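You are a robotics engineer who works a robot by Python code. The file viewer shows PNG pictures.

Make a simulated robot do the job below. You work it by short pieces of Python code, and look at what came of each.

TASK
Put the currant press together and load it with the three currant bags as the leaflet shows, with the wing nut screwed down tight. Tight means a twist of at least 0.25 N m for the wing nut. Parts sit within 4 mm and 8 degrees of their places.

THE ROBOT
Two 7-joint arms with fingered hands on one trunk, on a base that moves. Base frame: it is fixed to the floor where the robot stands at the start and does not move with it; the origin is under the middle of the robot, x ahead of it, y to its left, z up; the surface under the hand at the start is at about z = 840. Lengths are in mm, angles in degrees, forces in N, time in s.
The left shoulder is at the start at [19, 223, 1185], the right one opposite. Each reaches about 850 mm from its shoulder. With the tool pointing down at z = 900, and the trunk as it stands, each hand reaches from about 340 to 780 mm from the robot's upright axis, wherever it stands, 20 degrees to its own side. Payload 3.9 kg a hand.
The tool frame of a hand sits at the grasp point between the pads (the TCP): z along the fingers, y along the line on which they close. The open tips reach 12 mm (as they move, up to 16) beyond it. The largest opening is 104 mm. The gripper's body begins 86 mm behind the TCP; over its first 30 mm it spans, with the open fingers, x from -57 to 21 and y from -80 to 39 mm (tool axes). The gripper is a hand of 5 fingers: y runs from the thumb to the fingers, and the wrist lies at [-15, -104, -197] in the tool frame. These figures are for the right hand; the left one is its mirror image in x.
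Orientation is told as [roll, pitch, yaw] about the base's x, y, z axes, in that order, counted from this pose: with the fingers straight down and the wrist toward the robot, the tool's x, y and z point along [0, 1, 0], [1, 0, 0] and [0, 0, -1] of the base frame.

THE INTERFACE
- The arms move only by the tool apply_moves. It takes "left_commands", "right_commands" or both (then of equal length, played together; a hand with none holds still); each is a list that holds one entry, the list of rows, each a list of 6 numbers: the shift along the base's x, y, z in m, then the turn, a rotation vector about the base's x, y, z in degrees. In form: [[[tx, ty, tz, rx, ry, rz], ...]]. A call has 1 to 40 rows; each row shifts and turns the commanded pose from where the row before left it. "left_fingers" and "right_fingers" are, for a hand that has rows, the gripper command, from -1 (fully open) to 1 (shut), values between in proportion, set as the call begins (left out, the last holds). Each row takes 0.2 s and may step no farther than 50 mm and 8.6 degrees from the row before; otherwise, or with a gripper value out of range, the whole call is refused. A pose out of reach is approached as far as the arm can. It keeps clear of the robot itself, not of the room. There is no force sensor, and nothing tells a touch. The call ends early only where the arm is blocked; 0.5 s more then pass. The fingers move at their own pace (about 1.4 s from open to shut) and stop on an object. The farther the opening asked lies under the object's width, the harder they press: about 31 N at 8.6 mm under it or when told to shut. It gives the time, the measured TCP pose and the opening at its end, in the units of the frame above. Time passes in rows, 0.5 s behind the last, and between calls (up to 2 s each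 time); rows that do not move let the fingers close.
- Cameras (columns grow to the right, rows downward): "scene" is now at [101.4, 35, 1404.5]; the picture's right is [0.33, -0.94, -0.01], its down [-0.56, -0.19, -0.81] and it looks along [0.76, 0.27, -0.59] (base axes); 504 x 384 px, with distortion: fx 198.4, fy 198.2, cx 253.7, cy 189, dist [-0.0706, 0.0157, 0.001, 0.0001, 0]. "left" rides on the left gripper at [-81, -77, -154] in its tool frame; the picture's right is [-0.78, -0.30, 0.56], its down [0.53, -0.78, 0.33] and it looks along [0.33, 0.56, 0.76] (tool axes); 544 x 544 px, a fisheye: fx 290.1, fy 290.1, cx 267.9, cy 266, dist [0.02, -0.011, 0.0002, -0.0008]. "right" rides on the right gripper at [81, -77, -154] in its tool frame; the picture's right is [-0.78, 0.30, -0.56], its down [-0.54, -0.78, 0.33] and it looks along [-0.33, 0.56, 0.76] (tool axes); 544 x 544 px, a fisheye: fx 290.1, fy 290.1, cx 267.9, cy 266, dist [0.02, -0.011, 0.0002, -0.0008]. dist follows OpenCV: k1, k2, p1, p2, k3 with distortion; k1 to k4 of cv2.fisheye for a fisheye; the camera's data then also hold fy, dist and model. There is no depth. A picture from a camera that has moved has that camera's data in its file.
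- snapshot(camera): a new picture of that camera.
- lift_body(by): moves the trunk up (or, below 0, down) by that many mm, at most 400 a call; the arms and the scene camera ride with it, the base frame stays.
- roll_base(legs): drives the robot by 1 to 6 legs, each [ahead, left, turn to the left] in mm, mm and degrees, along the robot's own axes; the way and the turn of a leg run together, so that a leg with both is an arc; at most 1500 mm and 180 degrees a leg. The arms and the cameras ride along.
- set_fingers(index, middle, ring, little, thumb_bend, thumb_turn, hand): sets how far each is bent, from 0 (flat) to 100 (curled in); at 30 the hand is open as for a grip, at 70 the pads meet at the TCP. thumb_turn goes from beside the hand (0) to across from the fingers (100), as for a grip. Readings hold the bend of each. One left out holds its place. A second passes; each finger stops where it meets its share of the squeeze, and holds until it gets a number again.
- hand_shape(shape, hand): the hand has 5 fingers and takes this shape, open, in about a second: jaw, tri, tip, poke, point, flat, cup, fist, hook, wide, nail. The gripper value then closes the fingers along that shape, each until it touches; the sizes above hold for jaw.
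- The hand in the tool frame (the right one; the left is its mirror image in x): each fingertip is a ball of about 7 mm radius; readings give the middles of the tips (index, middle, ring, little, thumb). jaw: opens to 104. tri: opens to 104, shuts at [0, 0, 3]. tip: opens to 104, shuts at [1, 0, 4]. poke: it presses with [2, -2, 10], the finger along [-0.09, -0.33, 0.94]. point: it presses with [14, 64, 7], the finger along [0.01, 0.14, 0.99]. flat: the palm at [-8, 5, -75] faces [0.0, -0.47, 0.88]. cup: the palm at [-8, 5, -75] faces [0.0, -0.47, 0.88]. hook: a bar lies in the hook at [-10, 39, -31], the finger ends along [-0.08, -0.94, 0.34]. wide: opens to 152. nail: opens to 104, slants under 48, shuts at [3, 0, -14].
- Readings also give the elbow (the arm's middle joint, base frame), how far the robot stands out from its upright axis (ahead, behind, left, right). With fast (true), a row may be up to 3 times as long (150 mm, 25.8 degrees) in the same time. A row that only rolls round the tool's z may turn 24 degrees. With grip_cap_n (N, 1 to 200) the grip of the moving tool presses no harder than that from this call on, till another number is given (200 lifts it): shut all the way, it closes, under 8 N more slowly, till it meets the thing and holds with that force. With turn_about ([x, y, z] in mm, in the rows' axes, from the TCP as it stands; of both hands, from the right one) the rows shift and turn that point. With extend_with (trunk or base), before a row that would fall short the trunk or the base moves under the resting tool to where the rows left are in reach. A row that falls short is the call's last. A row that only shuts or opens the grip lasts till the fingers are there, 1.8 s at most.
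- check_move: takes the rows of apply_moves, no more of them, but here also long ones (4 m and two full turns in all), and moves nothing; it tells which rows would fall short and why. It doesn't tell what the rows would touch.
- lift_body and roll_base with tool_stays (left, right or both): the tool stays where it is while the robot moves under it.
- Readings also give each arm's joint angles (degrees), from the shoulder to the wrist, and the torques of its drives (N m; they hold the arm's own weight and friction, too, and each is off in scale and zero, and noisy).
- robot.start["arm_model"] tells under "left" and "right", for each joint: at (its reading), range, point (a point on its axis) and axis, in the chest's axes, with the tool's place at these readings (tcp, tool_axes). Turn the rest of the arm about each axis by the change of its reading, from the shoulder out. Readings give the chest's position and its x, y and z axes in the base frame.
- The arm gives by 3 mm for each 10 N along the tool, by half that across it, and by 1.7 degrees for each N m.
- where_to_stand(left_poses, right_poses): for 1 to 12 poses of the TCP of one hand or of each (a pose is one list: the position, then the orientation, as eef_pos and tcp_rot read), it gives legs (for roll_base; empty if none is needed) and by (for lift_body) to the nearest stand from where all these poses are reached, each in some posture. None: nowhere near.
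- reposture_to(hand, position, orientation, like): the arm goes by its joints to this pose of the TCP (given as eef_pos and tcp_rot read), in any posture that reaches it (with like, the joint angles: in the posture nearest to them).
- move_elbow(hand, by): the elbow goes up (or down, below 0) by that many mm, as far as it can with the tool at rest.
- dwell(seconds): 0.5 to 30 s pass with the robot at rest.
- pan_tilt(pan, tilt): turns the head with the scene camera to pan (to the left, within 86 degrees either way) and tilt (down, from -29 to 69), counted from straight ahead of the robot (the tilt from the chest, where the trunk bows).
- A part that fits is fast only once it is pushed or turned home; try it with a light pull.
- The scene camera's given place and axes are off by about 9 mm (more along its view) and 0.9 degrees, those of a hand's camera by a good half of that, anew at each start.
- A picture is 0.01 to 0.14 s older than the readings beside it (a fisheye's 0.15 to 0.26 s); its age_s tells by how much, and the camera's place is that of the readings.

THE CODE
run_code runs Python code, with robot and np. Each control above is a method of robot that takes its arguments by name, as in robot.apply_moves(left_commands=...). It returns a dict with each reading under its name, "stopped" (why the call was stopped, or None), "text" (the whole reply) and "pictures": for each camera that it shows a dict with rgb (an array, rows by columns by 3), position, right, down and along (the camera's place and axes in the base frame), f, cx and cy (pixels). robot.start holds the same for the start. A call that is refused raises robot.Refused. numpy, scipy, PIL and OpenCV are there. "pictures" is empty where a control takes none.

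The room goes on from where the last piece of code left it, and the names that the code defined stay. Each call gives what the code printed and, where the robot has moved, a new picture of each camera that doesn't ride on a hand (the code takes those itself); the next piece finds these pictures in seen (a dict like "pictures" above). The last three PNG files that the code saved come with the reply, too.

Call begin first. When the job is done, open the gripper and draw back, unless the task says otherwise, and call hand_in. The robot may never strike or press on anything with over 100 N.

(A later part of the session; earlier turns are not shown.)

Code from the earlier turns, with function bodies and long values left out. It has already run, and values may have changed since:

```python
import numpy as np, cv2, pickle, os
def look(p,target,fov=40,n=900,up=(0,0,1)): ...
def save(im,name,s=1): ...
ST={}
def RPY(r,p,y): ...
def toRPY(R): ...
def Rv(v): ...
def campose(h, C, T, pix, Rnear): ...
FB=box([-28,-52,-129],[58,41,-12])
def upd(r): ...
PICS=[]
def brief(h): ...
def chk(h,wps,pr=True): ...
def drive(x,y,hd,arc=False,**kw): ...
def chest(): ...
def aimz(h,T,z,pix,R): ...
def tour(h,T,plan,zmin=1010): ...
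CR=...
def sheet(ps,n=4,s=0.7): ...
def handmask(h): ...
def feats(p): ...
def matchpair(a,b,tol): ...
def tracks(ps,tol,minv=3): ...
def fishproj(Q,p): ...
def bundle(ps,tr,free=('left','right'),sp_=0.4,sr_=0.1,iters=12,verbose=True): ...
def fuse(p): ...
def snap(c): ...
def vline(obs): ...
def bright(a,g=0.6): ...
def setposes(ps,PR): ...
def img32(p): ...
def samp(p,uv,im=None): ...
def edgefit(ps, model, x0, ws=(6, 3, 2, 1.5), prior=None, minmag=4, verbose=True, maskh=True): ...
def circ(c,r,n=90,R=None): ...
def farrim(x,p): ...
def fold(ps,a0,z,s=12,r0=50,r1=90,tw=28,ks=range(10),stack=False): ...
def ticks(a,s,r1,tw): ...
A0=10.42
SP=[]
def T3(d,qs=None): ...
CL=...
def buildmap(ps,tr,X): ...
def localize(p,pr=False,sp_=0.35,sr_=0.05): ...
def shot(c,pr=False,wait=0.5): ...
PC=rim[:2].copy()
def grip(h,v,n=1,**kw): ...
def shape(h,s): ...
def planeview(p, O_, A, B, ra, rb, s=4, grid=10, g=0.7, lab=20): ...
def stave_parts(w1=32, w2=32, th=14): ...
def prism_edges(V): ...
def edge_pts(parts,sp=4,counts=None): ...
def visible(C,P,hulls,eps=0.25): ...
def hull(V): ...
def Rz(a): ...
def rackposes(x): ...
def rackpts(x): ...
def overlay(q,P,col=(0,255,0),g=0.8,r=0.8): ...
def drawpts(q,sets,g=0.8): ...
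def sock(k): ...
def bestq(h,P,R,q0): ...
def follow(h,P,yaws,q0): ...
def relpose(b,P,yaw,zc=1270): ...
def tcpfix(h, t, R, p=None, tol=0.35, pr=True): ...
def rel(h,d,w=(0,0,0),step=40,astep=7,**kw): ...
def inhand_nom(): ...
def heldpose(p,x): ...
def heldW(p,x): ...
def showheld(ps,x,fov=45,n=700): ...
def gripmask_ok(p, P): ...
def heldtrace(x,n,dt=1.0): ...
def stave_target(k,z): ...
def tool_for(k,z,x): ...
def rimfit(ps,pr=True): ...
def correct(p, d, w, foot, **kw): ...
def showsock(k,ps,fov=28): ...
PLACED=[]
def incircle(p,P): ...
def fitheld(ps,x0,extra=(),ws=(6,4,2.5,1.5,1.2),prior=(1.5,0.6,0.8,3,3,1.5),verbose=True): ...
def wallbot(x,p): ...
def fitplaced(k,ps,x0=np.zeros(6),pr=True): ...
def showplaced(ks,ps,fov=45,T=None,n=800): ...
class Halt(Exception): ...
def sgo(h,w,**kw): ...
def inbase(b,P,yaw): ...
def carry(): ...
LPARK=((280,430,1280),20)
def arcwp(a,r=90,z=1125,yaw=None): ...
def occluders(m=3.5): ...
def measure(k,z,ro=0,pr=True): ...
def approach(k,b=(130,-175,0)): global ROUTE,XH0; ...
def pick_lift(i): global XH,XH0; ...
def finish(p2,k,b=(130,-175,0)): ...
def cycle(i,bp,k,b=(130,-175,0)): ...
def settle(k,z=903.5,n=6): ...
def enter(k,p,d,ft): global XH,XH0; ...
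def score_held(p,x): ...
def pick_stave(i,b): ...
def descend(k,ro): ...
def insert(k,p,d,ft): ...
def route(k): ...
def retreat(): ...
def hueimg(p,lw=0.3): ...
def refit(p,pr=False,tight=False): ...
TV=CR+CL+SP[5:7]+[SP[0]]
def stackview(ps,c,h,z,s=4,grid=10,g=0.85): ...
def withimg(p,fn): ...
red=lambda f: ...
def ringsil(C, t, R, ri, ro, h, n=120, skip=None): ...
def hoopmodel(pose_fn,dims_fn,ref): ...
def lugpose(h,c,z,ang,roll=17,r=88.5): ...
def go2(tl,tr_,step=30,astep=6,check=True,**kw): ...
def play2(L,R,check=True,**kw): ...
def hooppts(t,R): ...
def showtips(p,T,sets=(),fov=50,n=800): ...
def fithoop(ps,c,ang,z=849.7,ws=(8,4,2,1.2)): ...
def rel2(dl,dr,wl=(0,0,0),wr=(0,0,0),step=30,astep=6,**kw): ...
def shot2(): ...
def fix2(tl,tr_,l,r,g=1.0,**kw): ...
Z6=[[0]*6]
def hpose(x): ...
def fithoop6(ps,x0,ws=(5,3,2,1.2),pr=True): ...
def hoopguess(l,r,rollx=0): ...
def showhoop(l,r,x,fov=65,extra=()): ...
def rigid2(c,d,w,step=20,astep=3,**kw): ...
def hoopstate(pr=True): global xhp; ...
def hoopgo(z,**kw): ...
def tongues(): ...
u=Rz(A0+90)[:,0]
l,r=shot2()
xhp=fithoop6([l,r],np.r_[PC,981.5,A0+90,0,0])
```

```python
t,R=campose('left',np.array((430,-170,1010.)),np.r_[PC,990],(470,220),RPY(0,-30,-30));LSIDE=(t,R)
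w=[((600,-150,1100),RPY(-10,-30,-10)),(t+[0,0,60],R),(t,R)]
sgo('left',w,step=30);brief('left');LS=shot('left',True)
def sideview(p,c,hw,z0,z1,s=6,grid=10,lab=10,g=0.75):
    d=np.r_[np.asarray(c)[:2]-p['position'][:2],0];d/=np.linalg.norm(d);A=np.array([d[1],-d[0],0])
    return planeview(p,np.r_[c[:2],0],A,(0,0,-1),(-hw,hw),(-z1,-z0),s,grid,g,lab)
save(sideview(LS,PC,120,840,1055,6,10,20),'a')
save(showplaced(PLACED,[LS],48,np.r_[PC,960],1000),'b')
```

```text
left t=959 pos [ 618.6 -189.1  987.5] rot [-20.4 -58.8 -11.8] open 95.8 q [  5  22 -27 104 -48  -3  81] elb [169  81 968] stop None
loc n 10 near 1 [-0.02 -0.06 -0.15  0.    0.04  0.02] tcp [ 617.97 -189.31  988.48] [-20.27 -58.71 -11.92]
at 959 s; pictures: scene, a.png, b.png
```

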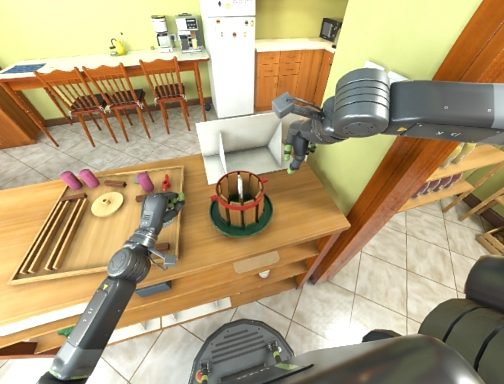

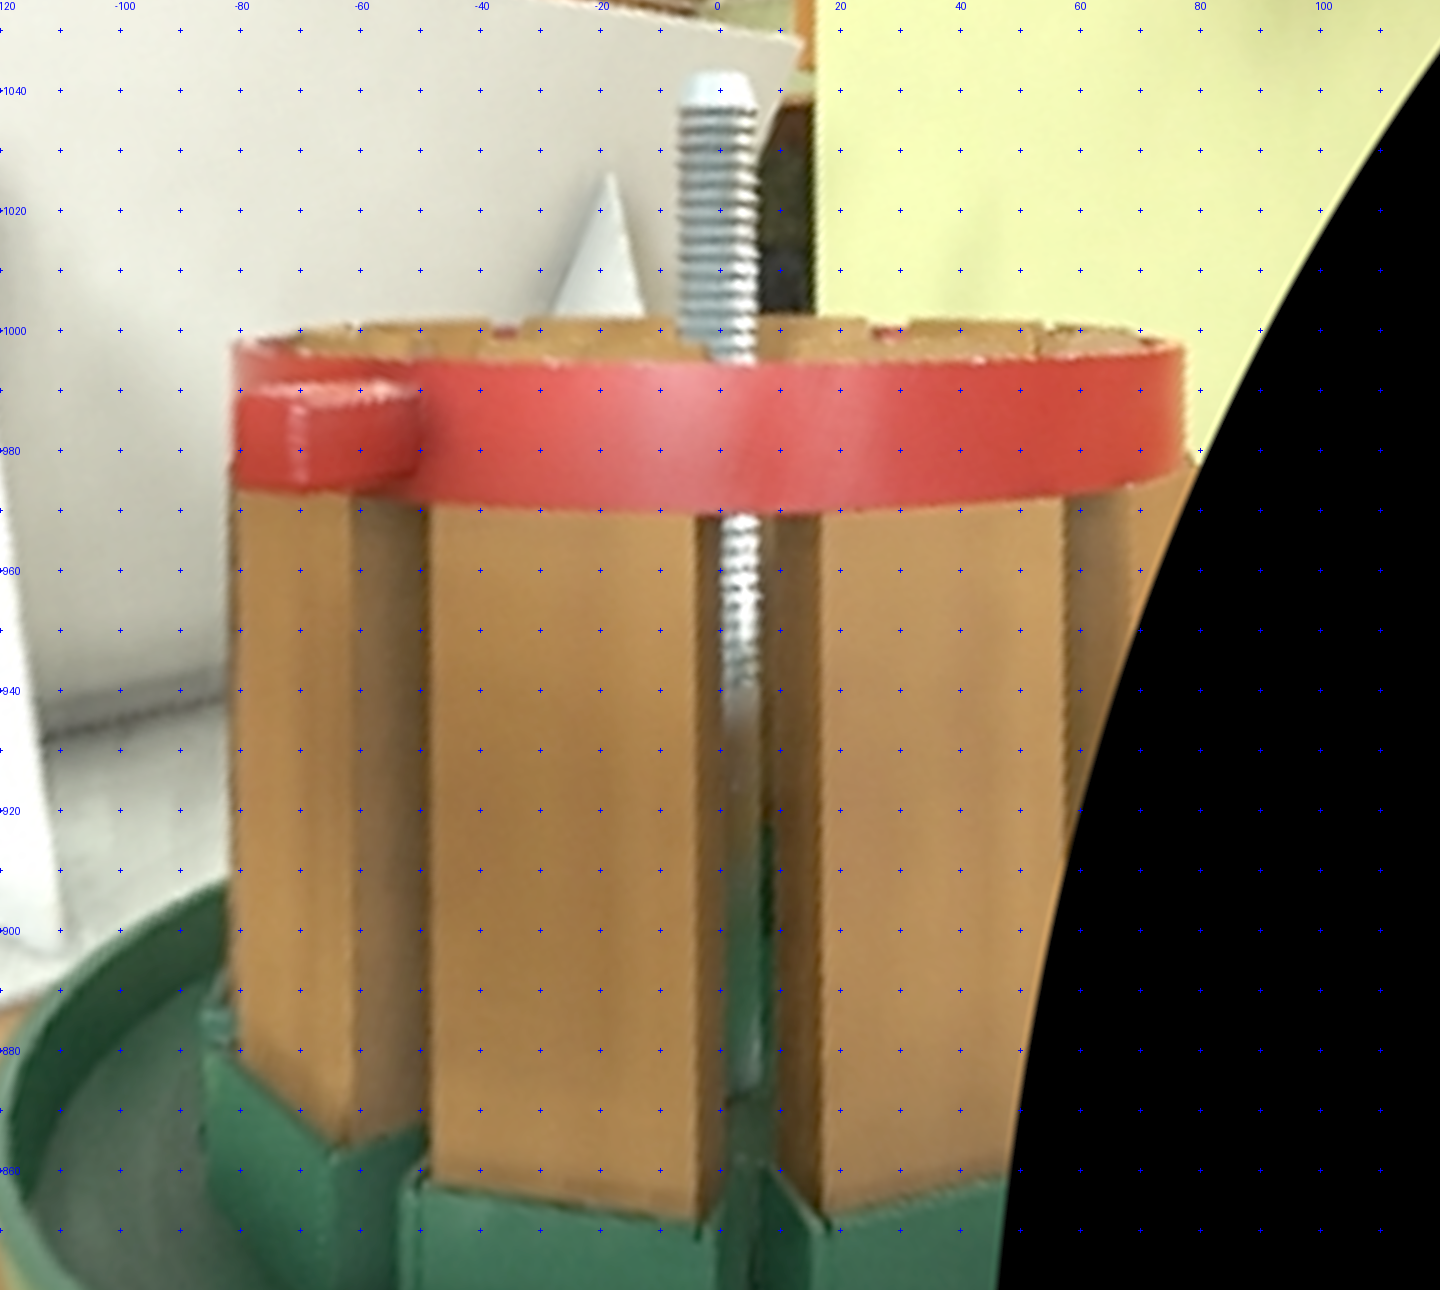

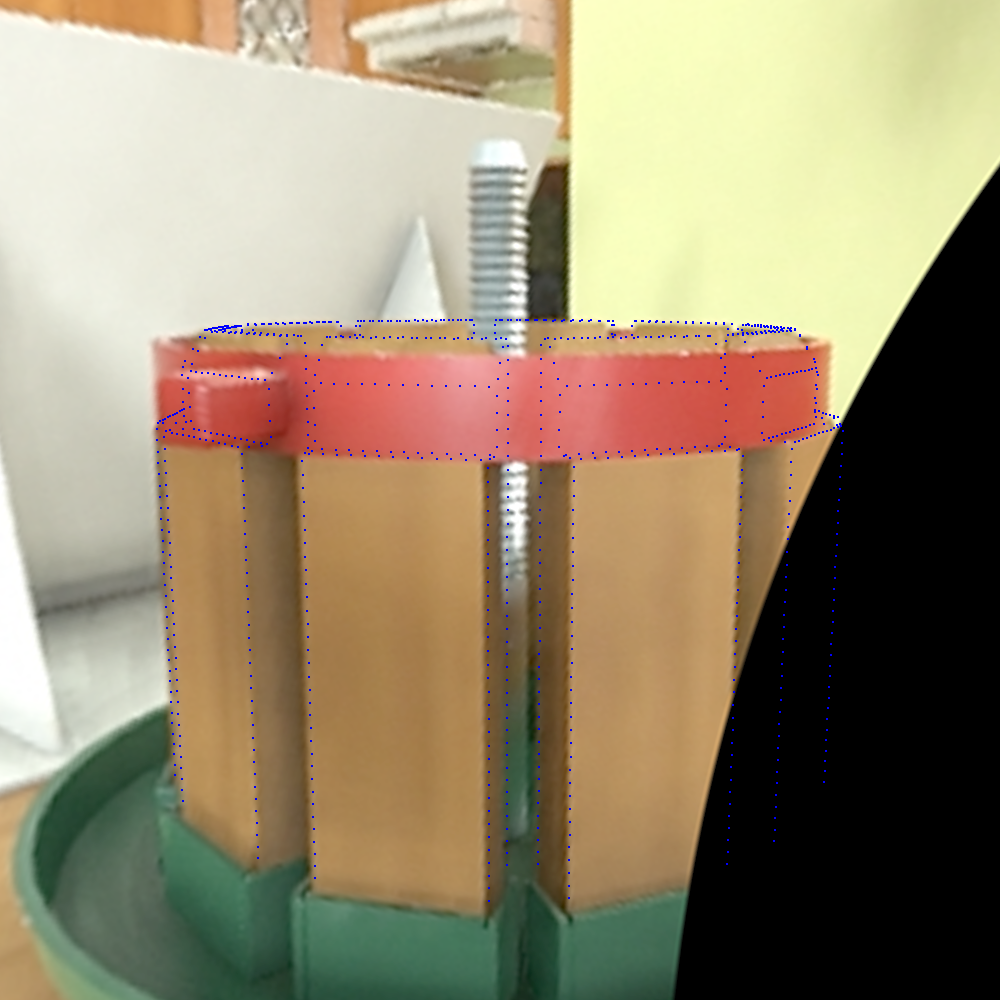

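```python
sgo('left',[(LSIDE[0]+[0,0,70],LSIDE[1]),((600,-100,1130),RPY(-10,-30,-10)),((480,100,1200),RPY(0,0,0))]);brief('left')
HV=[p for p in PICS[-40:] if p['cam']!='scene' and p['tcp'][2]<970 and 'tv' in p]
print([(p['id'],p['cam'],np.round(p['position']).tolist()) for p in HV])
lo=[p for p in HV if p['cam']=='left'][0];ro=[p for p in HV if p['cam']=='right'][0]
ims=[sideview(CR[6],(675,-88),65,835,935,6,5,10),sideview(CL[0],(777,119),65,835,935,6,5,10),sideview(CR[1],(777,119),65,835,935,6,5,10),sideview(CR[3],(675,-88),65,835,935,6,5,10)]
save(sheet(ims,2),'a')
save(sheet([stackview(TV,(675,-88),65,851,6),stackview(TV,(777,119),65,860,6),stackview(TV,(675,-88),65,918,6),stackview(TV,(777,119),65,882,6)],2),'b')
```

```text
left t=963 pos [ 479.2  101.1 1198.7] rot [-0.2  0.1  0.2] open 95.8 q [ 72  86 -44 126  82 -86  40] elb [ 161  293 1270] stop None
[(246, 'left', [540.0, 163.0, 1080.0]), (247, 'right', [536.0, 56.0, 1078.0]), (248, 'left', [542.0, 110.0, 1139.0]), (249, 'right', [536.0, 4.0, 1140.0]), (250, 'left', [541.0, 115.0, 1062.0]), (251, 'right', [533.0, 10.0, 1065.0]), (252, 'left', [540.0, 115.0, 1040.0]), (253, 'right', [534.0, 7.0, 1042.0]), (254, 'left', [542.0, 114.0, 1039.0]), (255, 'right', [534.0, 7.0, 1038.0]), (256, 'left', [542.0, 114.0, 1039.0]), (257, 'right', [534.0, 7.0, 1038.0]), (258, 'left', [540.0, 114.0, 1057.0]), (259, 'right', [534.0, 9.0, 1057.0]), (260, 'left', [540.0, 114.0, 1057.0]), (261, 'right', [534.0, 10.0, 1057.0]), (262, 'left', [540.0, 114.0, 1057.0]), (263, 'right', [534.0, 9.0, 1057.0])]
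at 963 s; pictures: scene, a.png, b.png
```

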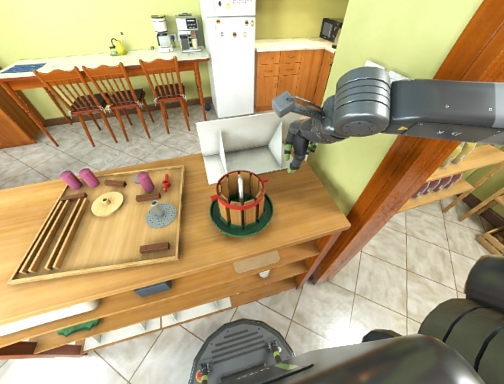

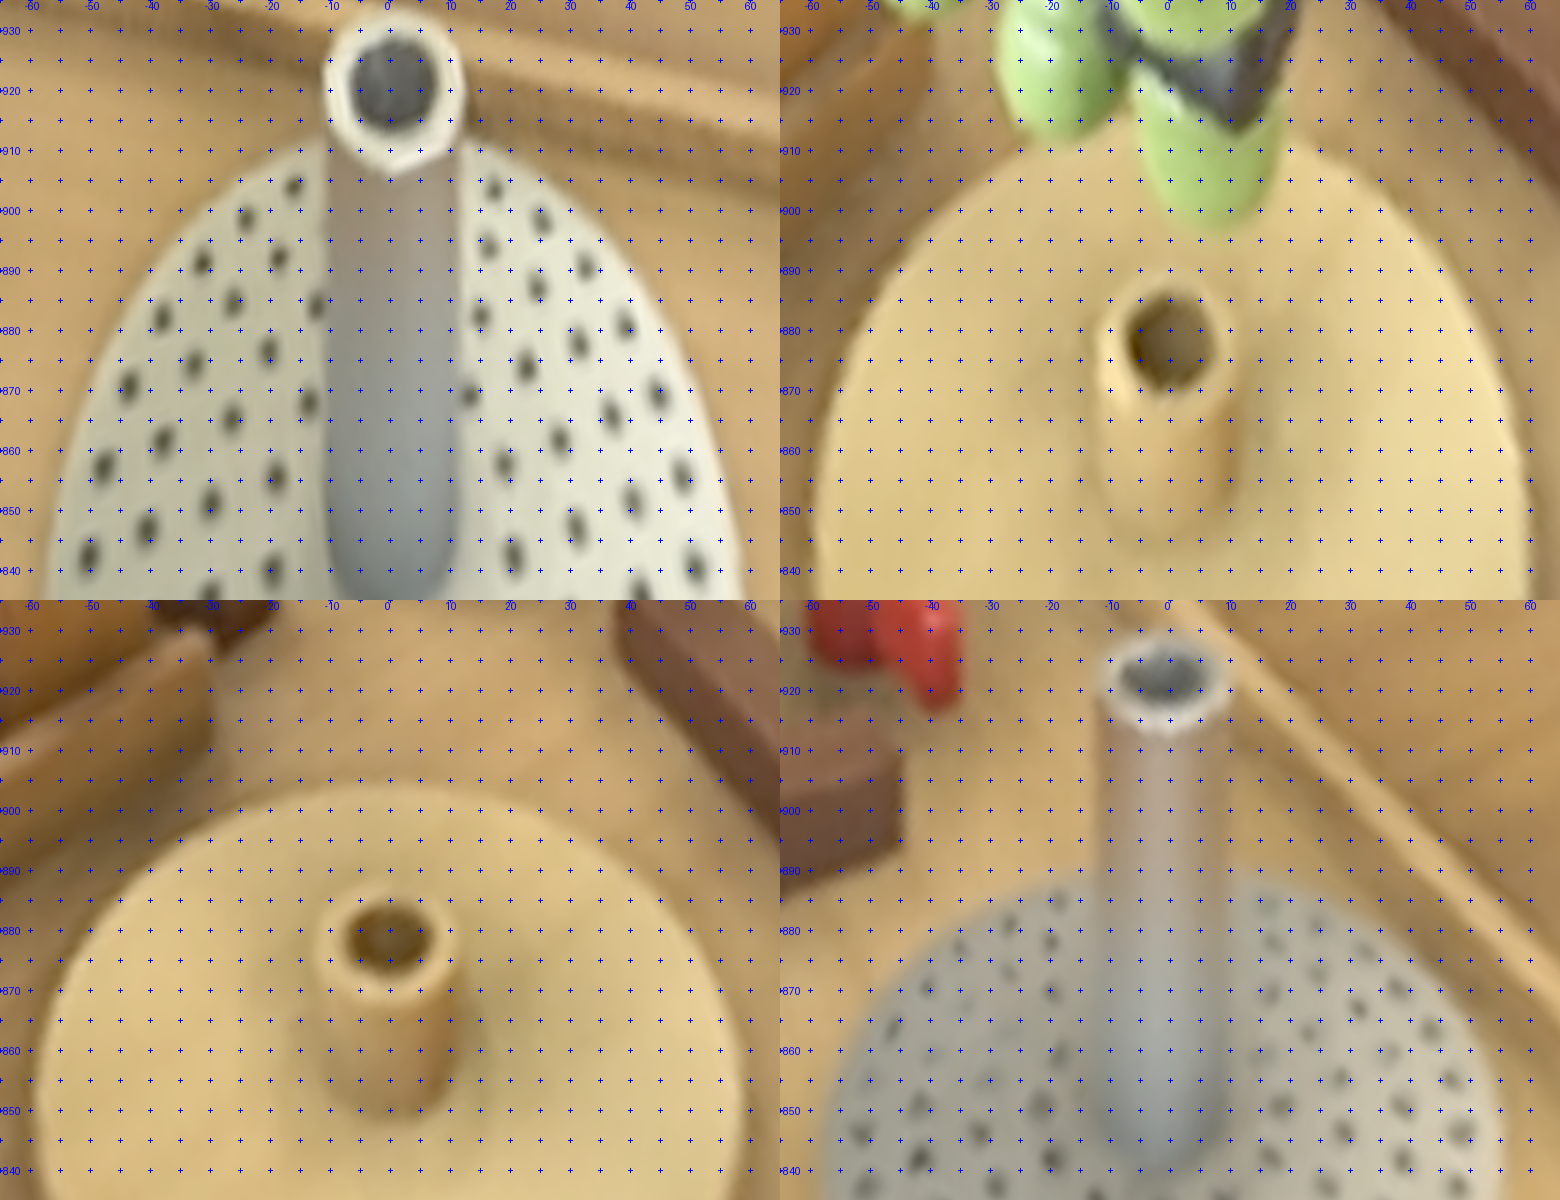

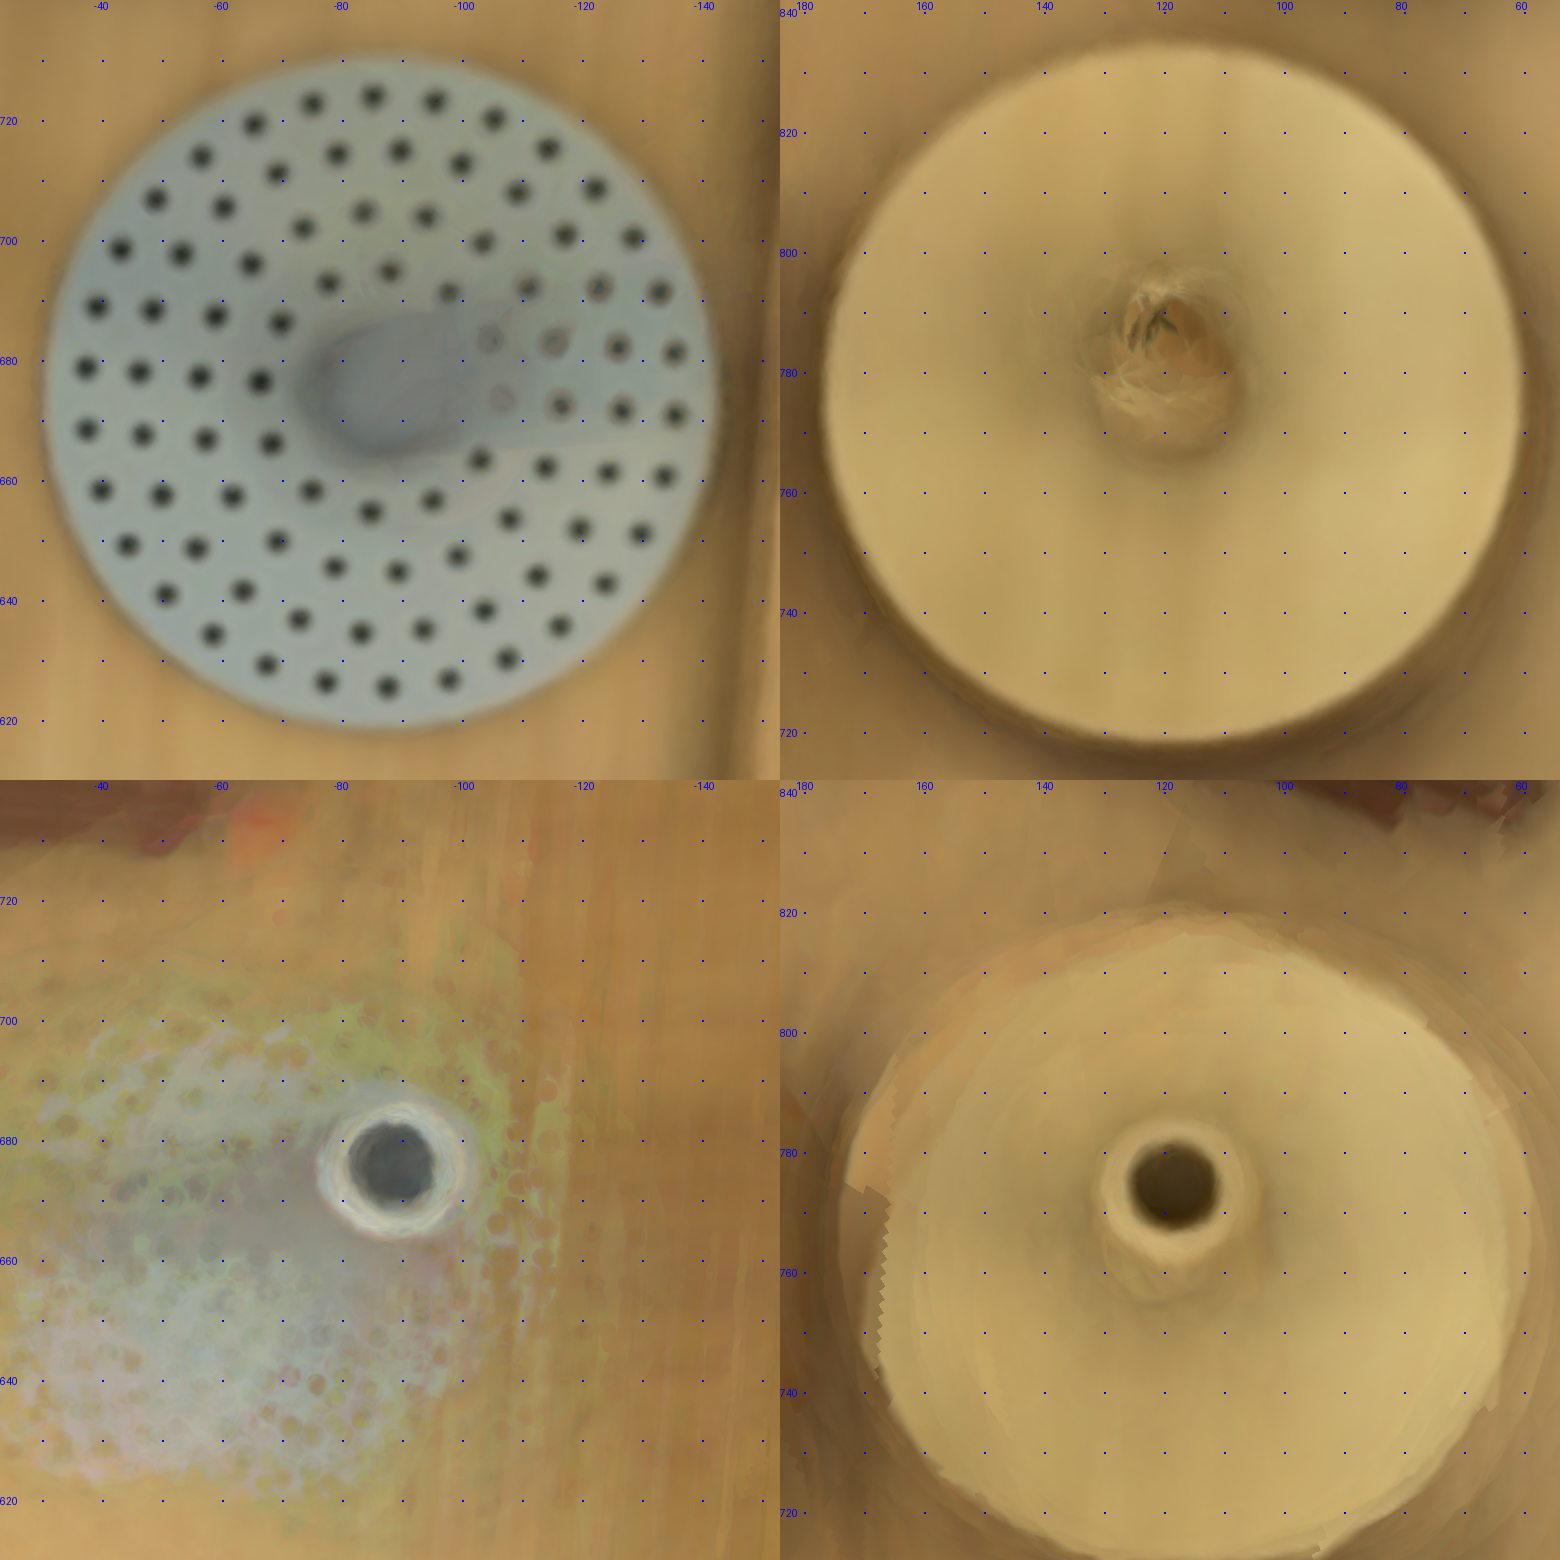

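```python
def farcirc(c0,r0,lim=0.0,n=90):
    cache={}
    def sel(p):
        if p['id'] not in cache:
            u=circ([0,0,0],1,n)[0];cache[p['id']]=u@(p['position']-np.asarray(c0))<r0+lim
        return cache[p['id']]
    def m(x,p):
        P,T=circ(x[:3],x[3],n);v=sel(p);return P[v],T[v]
    return m
SV=edgefit(TV,farcirc([674.8,-86.5,851],56),[674.8,-86.5,851,56],ws=(3,2,1.2))
SVt=edgefit(TV,lambda x,p:circ(x[:3],x[3],30),[674.8,-86.5,922,7.5],ws=(2,1.2))
PL=edgefit(TV,lambda x,p:circ(x[:3],x[3]),[776.5,118.3,859,58],ws=(3,2,1.2))
PLt=edgefit(TV,lambda x,p:circ(x[:3],x[3],30),[776.5,118.3,878,7.5],ws=(2,1.2))
TV2=TV+SP[1:4]
save(sheet([stackview(TV2,(860,-50),90,z,5) for z in(858,868)]+[stackview(TV2,(870,190),90,z,5) for z in(868,930)],2),'a')
save(sheet([bright(look(p,T_,f,800)['rgb'],0.8) for p,T_,f in[(CR[2],(850,-60,880),35),(CL[4],(850,-60,880),40),(CR[6],(850,-60,880),35),(SP[3],(900,230,890),35)]],2),'b')
```

```text
fit [674.61 -86.29 851.23  55.85] n 1098 med 0.17 inl 0.99
fit [674.4  -86.27 922.73   7.3 ] n 581 med 0.2 inl 0.99
fit [776.29 118.64 860.    57.98] n 1385 med 0.16 inl 0.98
fit [776.21 118.68 878.94   7.4 ] n 475 med 0.16 inl 0.99
at 963 s; pictures: a.png, b.png
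```

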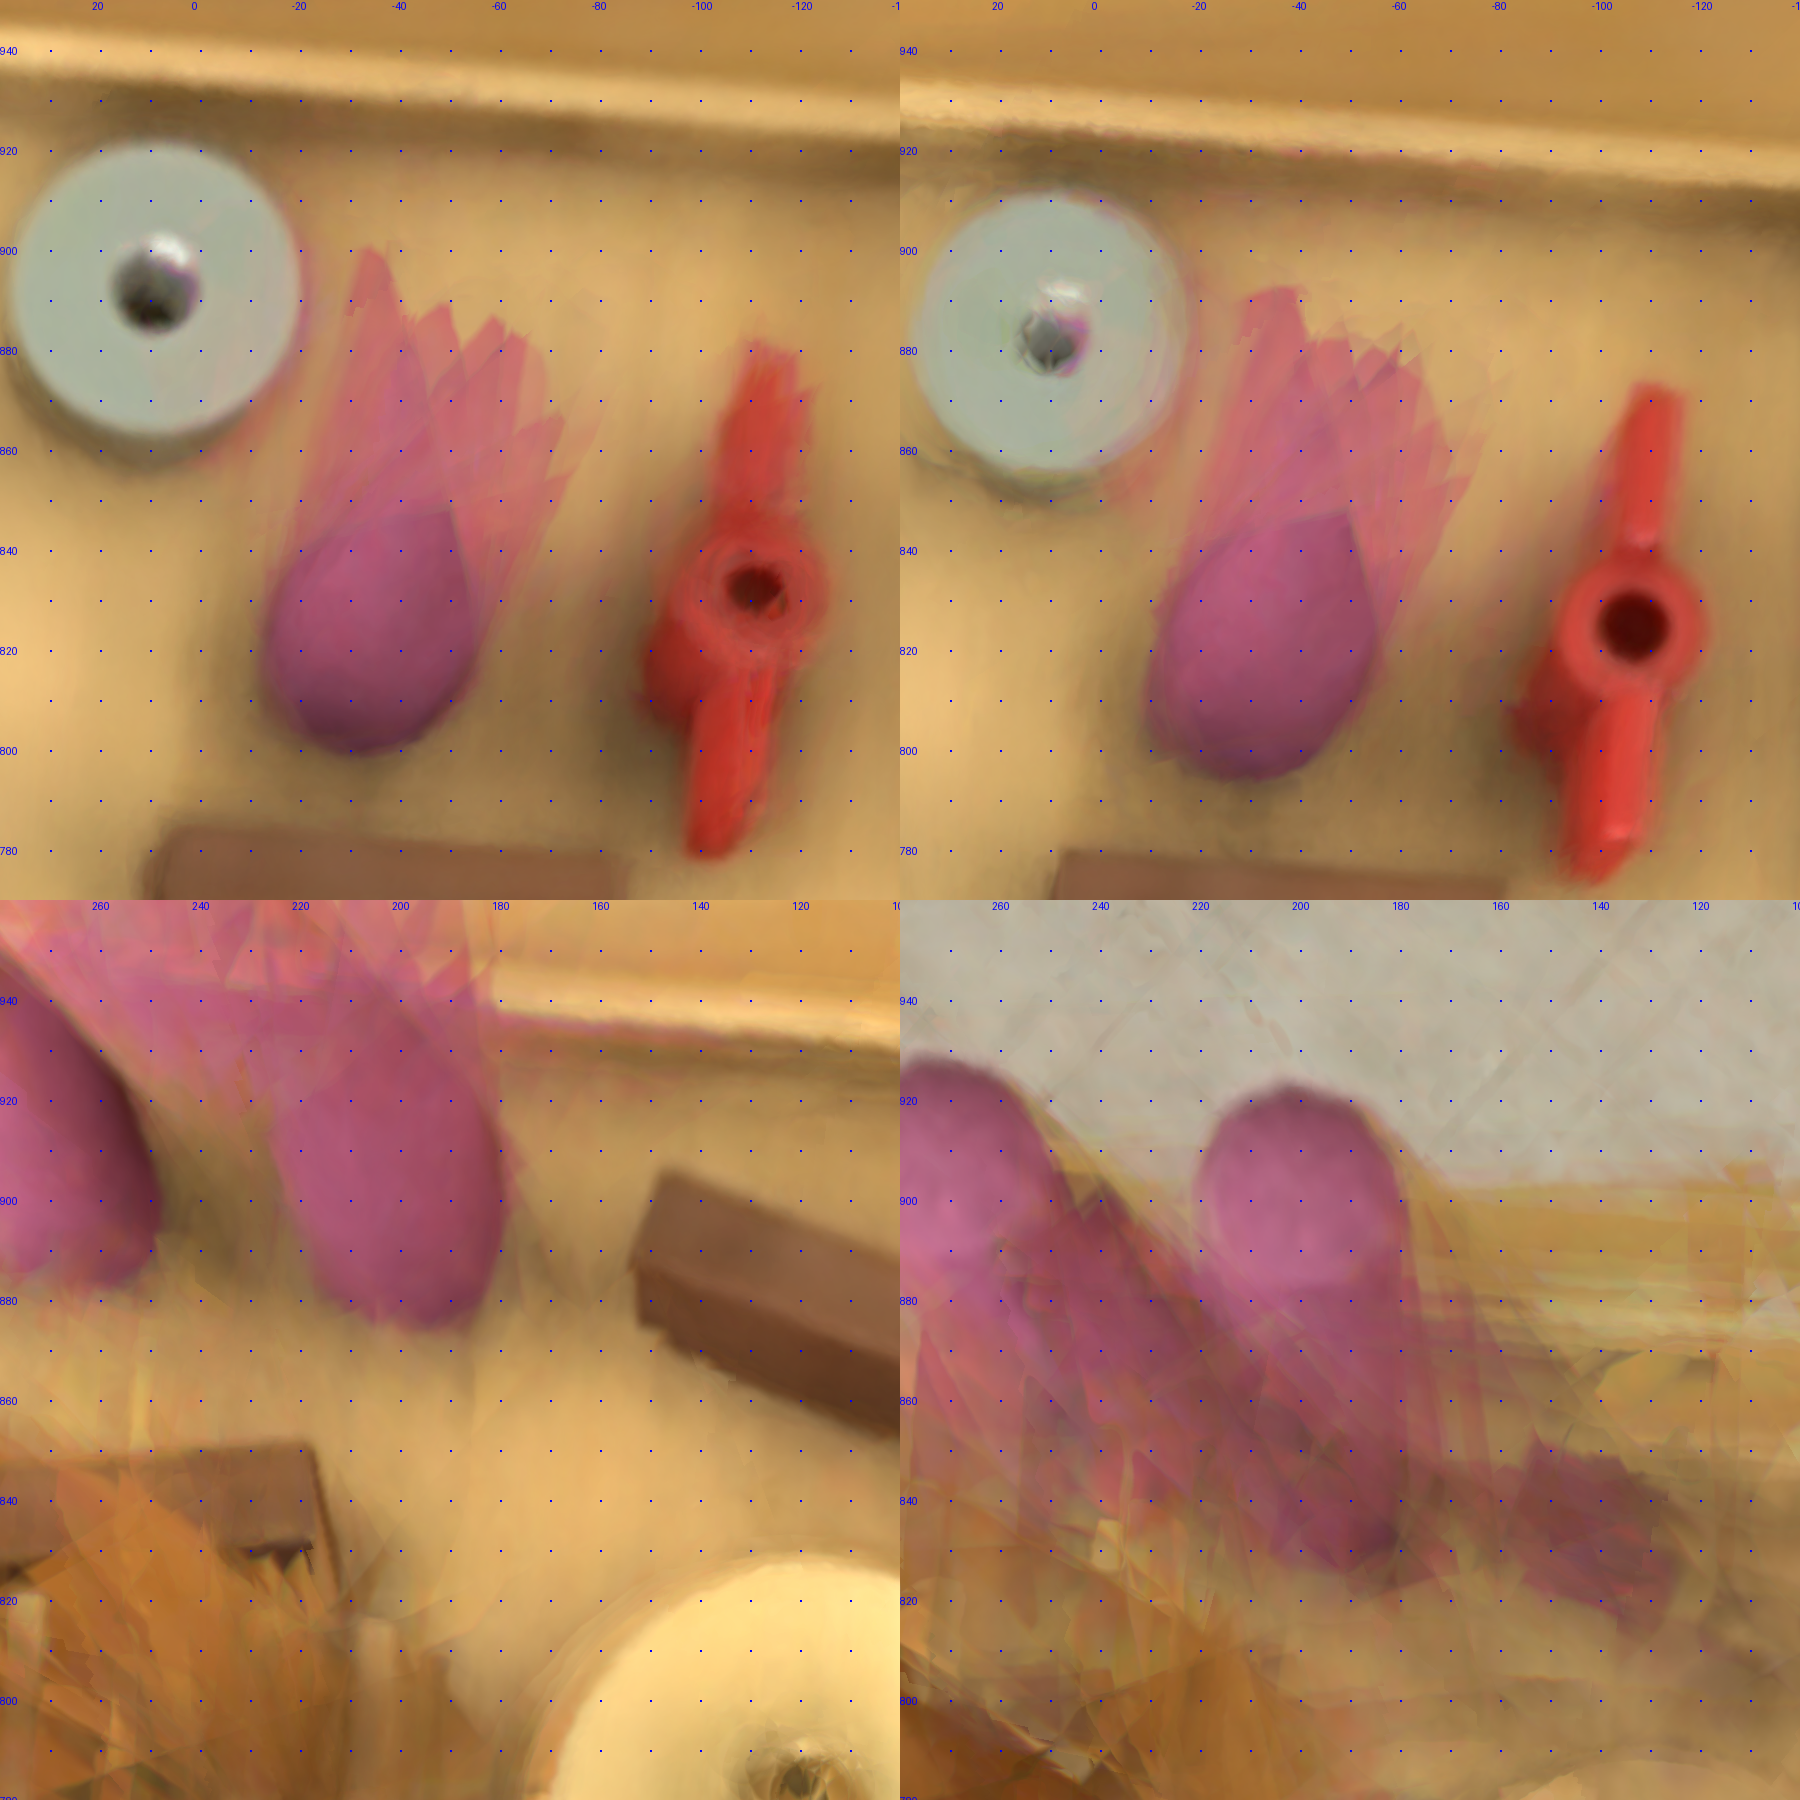

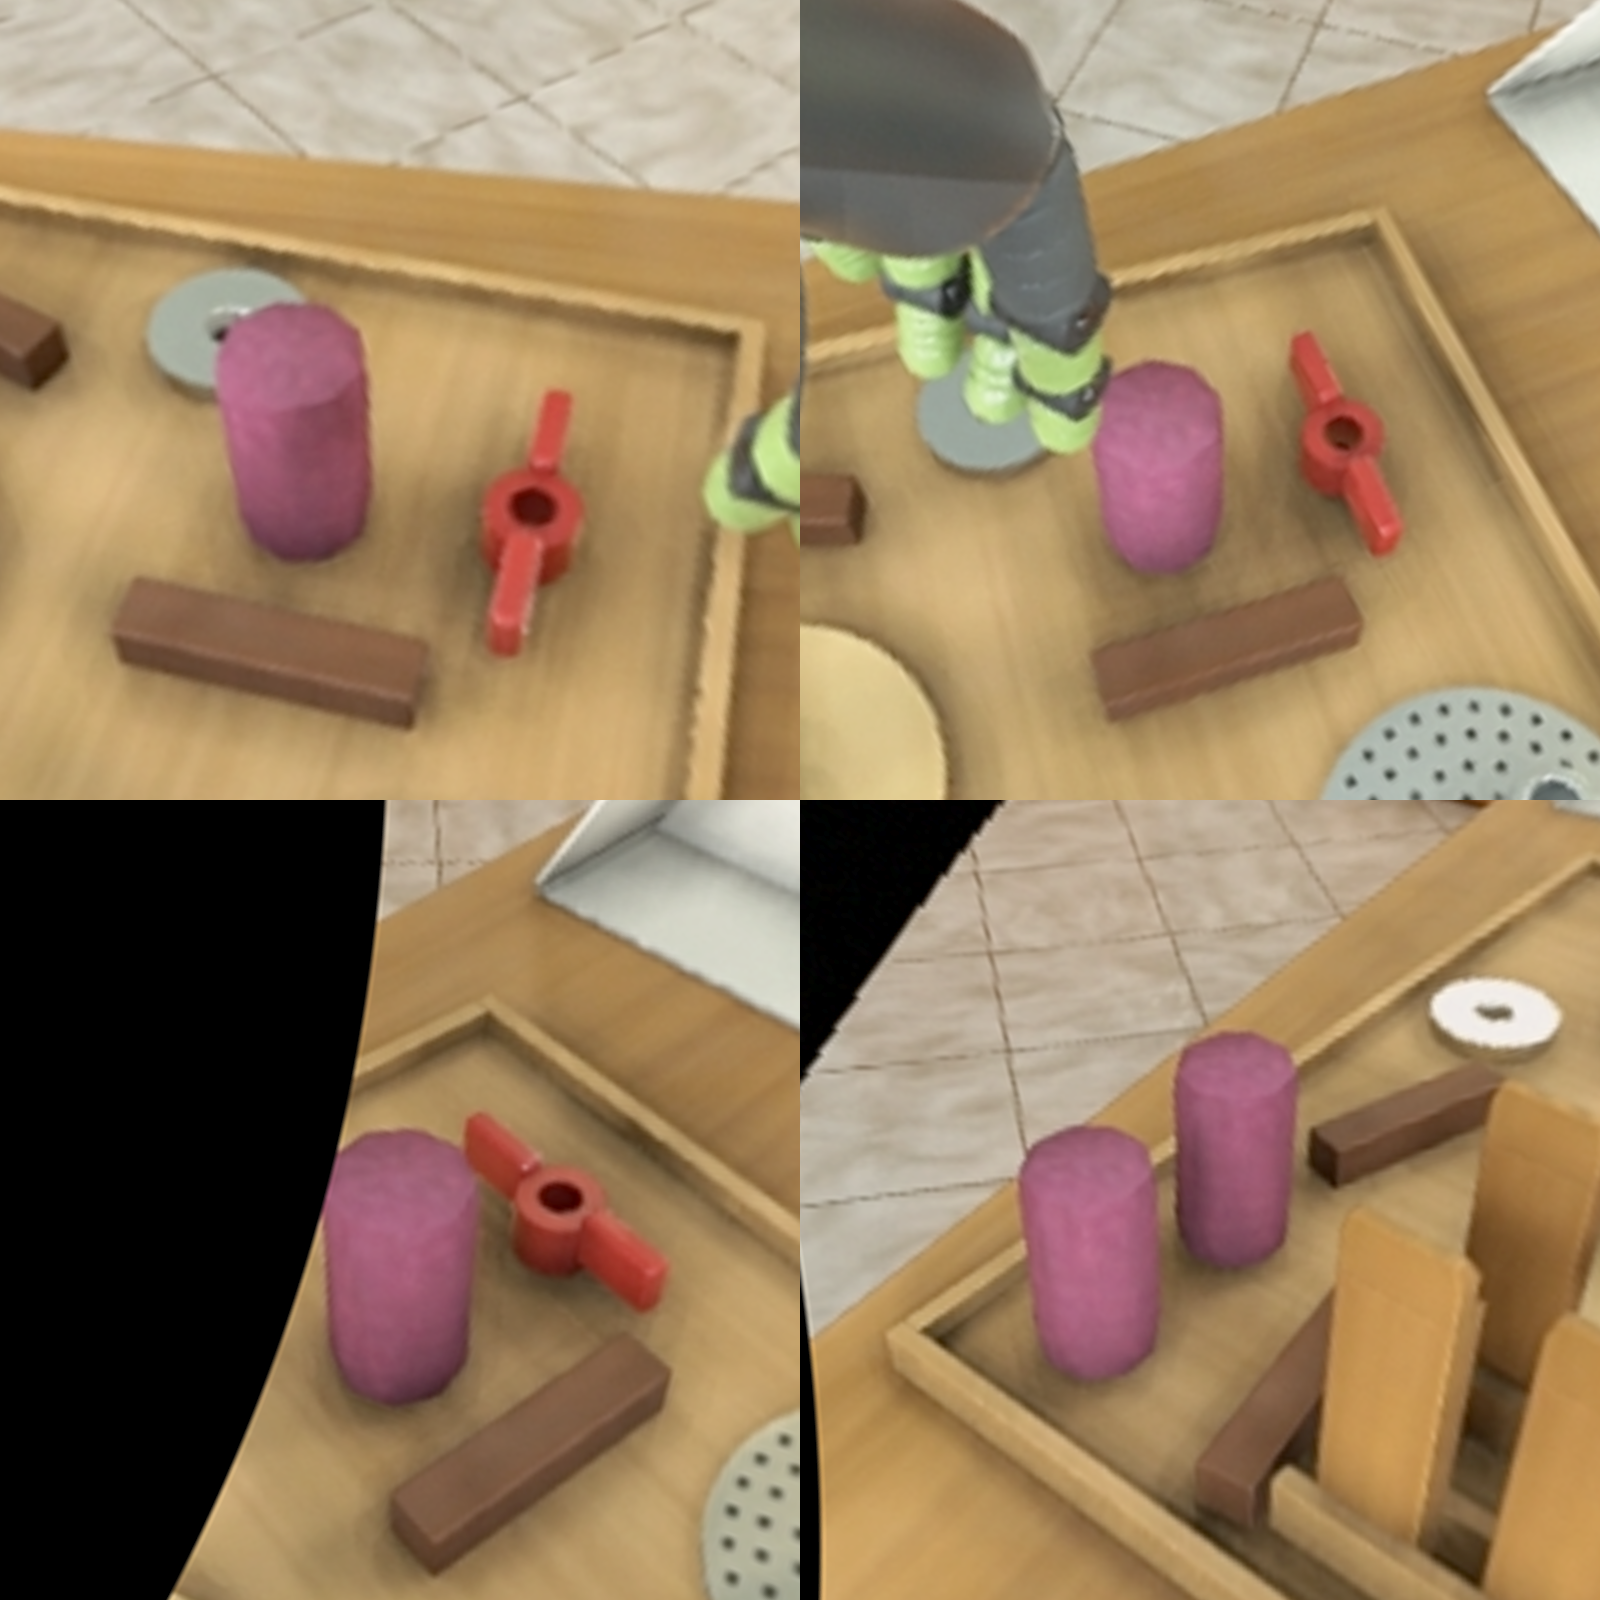

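```python
shape('right','tri');grip('right',0.2,grip_cap_n=6)
sgo('left',[inbase(ST['robot x, y, heading'],*LPARK)])
sgo('right',[((560,-400,1130),RPY(0,0,-25))])
drive(125,-40,0)
Rg=RPY(0,0,-25);tg=np.r_[SV[:2],922.7-6+3.3]
sgo('right',[(tg+[0,0,180],Rg),(tg+[0,0,45],Rg)])
p=shot('right',True)
def discpts(t,R,spec):
    return np.vstack([t+circ([0,0,z],r,int(r*2.2)+12)[0]@R.T for z,r in spec])
SVS=[(3,55.9),(74.5,7.3),(74.5,11.3)]
x=edgefit([p],lambda x,p:circ([x[0],x[1],851.2],55.85),SV[:2],ws=(4,2,1.2))
save(showtips(p,tg-[0,0,30],[(discpts(np.r_[SV[:2],848.2],np.eye(3),SVS),(0,0,255))],55,900),'a')
```

```text
tri 94.4 [[7.7, 55.9, 3.5], [-9.7, 52.6, 4.3], [-25.2, -7.1, -55.2], [-37.2, -7.3, -61.9], [0.1, -58.8, 1.9]] [32.0, 35.0, 95.0, 97.0, 34.0, 98.0]
grip right 0.2 open 41.3 tips [[8.8, 28.5, 4.1], [-9.4, 27.4, 4.9], [-25.2, -7.1, -55.2], [-36.1, -8.2, -62.1], [-0.1, -29.0, 2.7]] [54.0, 54.0, 95.0, 96.0, 53.0, 100.0]
base [127.8 -50.8   0.2] stop None
loc n 153 near 9 [ 0.24 -0.4   0.19  0.    0.01 -0.  ] tcp [676.38 -87.32 963.48] [  0.09   0.09 -24.85]
fit [674.37 -85.79] n 69 med 0.24 inl 0.91
at 974 s; pictures: scene, a.png
```

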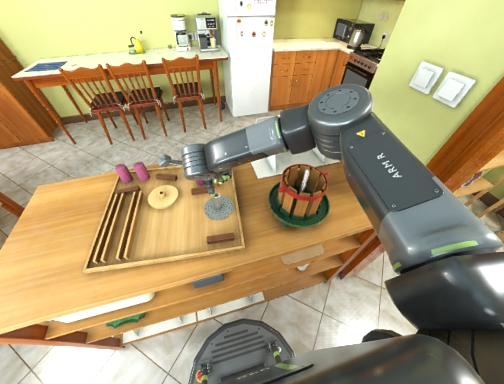

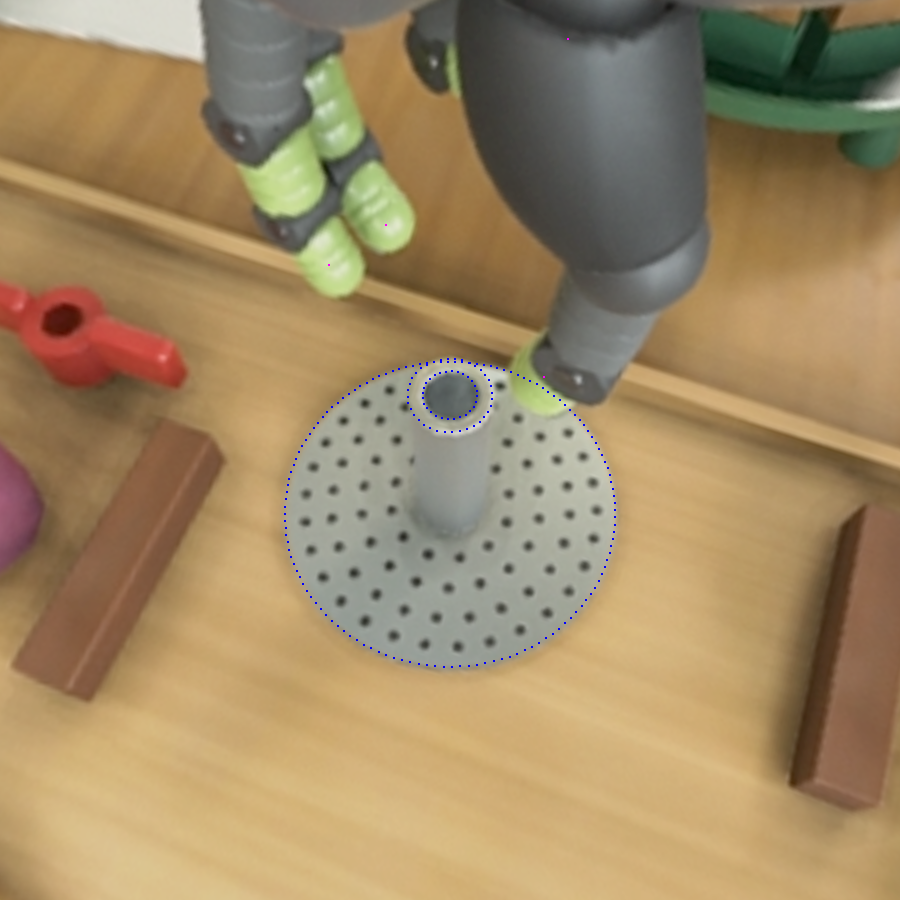

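```python
def goto_precise(h,tg,Rg,p=None,pre=4,step=15):
    p=p or shot(h);d,w=tcpfix(h,tg,Rg,p);rel(h,d*[0.7,0.7,1]+[0,0,pre],w*0.7,step=step)
    p=shot(h);d,w=tcpfix(h,tg,Rg,p);rel(h,d*[0.8,0.8,1]);return p
def allvis(p,P):
    ok=incircle(p,P)
    return ok
def fingermask(p,P,r0=10):
    C=(p['position']-p['tv'])@p['Rv'];Q=(P-p['tv'])@p['Rv'];ok=np.ones(len(P),bool);tp=p['tips'];sx=1 if p['cam']=='right' else -1
    th=tp[4];ip=th+[0,-9-0.0*th[1],-19];mp=np.array([0,-27+0.45*th[1],-50])
    caps=[(th,ip,r0),(ip,mp,12),(mp,np.array([0,-28,-90]),18)]
    for f in (0,1):
        if tp[f,2]>-15:
            a=tp[f];b=a+[0,11,-13];c=np.array([a[0]+2*sx,27+0.6*a[1],-36]);caps+=[(a,b,r0-1),(b,c,r0),(c,np.array([a[0]+4*sx,30,-80]),11)]
    D=Q-C
    for a,b,r in caps:
        for s in np.linspace(0,1,6):
            c=a+s*(b-a);t=np.clip(((c-C)@D.T)/(D*D).sum(1),0,1);ok&=np.linalg.norm(C+t[:,None]*D-c,axis=1)>r
    return ok
def dpose(x): return np.array(x[:3]),Rv([x[3],x[4],0])
def fitdisc(ps,x0,spec,ws=(5,3,2,1.2),prior=(4,4,3,4,4),pr=True,holder=None,occ=()):
    # spec: list of (z,r,mode) mode: 'far' silhouette side, 'near', 'all'
    VV={};t0,R0_=dpose(x0);L=[];TT=[]
    for z,r,m in spec:
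        P,T=circ([0,0,z],r,int(r*1.6)+16);L.append(P);TT.append(T)
    La=np.vstack(L);Ta=np.vstack(TT)
    for p in ps:
        c=(p['position']-t0)@R0_;v=[]
        for (z,r,m),P in zip(spec,L):
            s=(P[:,:2]/r)@c[:2];up=c[2]>z
            v.append({'far':(s<r),'near':(s>r),'all':s>-1e9,'top':(s>-1e9)&up}[m])
        W=t0+La@R0_.T;v=np.concatenate(v)&incircle(p,W)&fingermask(p,W)
        if holder is not None and p is not holder: v&=fingermask(dict(holder,position=p['position']),W)
        if occ: v&=visible(p['position'],W,occ,0)
        VV[p['id']]=v
    def mdl(x,p):
        t,R=dpose(x);v=VV[p['id']];return t+La[v]@R.T,Ta[v]@R.T
    return edgefit(ps,mdl,x0,ws=ws,prior=prior,maskh=False,verbose=pr)
SVSPEC=[(3,55.85,'far'),(0,55.85,'near'),(74.5,7.3,'top')]
goto_precise('right',tg-1.1*Rg[:,1],Rg,p)
grip('right',1,grip_cap_n=6)
p1=shot('right',True);x1=fitdisc([p1],np.r_[SV[:2],848.2,0,0],SVSPEC)
rel('right',(0,0,20),step=7);rel('right',(0,0,60),step=20)
p2=shot('right',True);x2=fitdisc([p2],np.r_[x1[:3]+p2['tv']-p1['tv'],x1[3:]],SVSPEC)
print(ST['right_fingertips'])
save(sheet([showtips(q,x[:3]+[0,0,40],[(discpts(*dpose(x),SVS),(0,0,255))],50) for q,x in((p1,x1),(p2,x2))],2),'a')
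```

```text
fix [ -2.77   1.49 -43.48] [-0.12 -0.05 -0.15]
fix [-0.92  2.88 -5.43] [-0.14 -0.04 -0.15]
grip right 1 open 18.1 tips [[7.8, 15.5, 2.9], [-7.6, 14.0, 4.0], [-25.3, -7.3, -59.3], [-35.6, -7.9, -65.2], [0.5, -16.7, 3.0]] [65.0, 65.0, 98.0, 98.0, 62.0, 100.0]
loc n 97 near 10 [ 0.31  0.21  0.12 -0.04 -0.06  0.01] tcp [673.7  -86.3  918.86] [  0.09   0.09 -24.88]
fit [673.66 -86.27 848.1   -0.11   0.01] n 96 med 0.18 inl 0.89
loc n 206 near 8 [ 0.58 -0.16 -0.03  0.02 -0.02  0.08] tcp [ 672.32  -85.76 1000.01] [  0.1    0.1  -24.84]
fit [675.74 -88.66 925.76   0.67  -2.1 ] n 29 med 0.18 inl 0.86
[[8.6, 3.9, 4.3], [-9.5, 3.2, 4.1], [-25.5, -5.7, -64.1], [-36.4, -8.0, -68.5], [-0.1, -4.1, 2.8]]
at 982 s; pictures: scene, a.png
```

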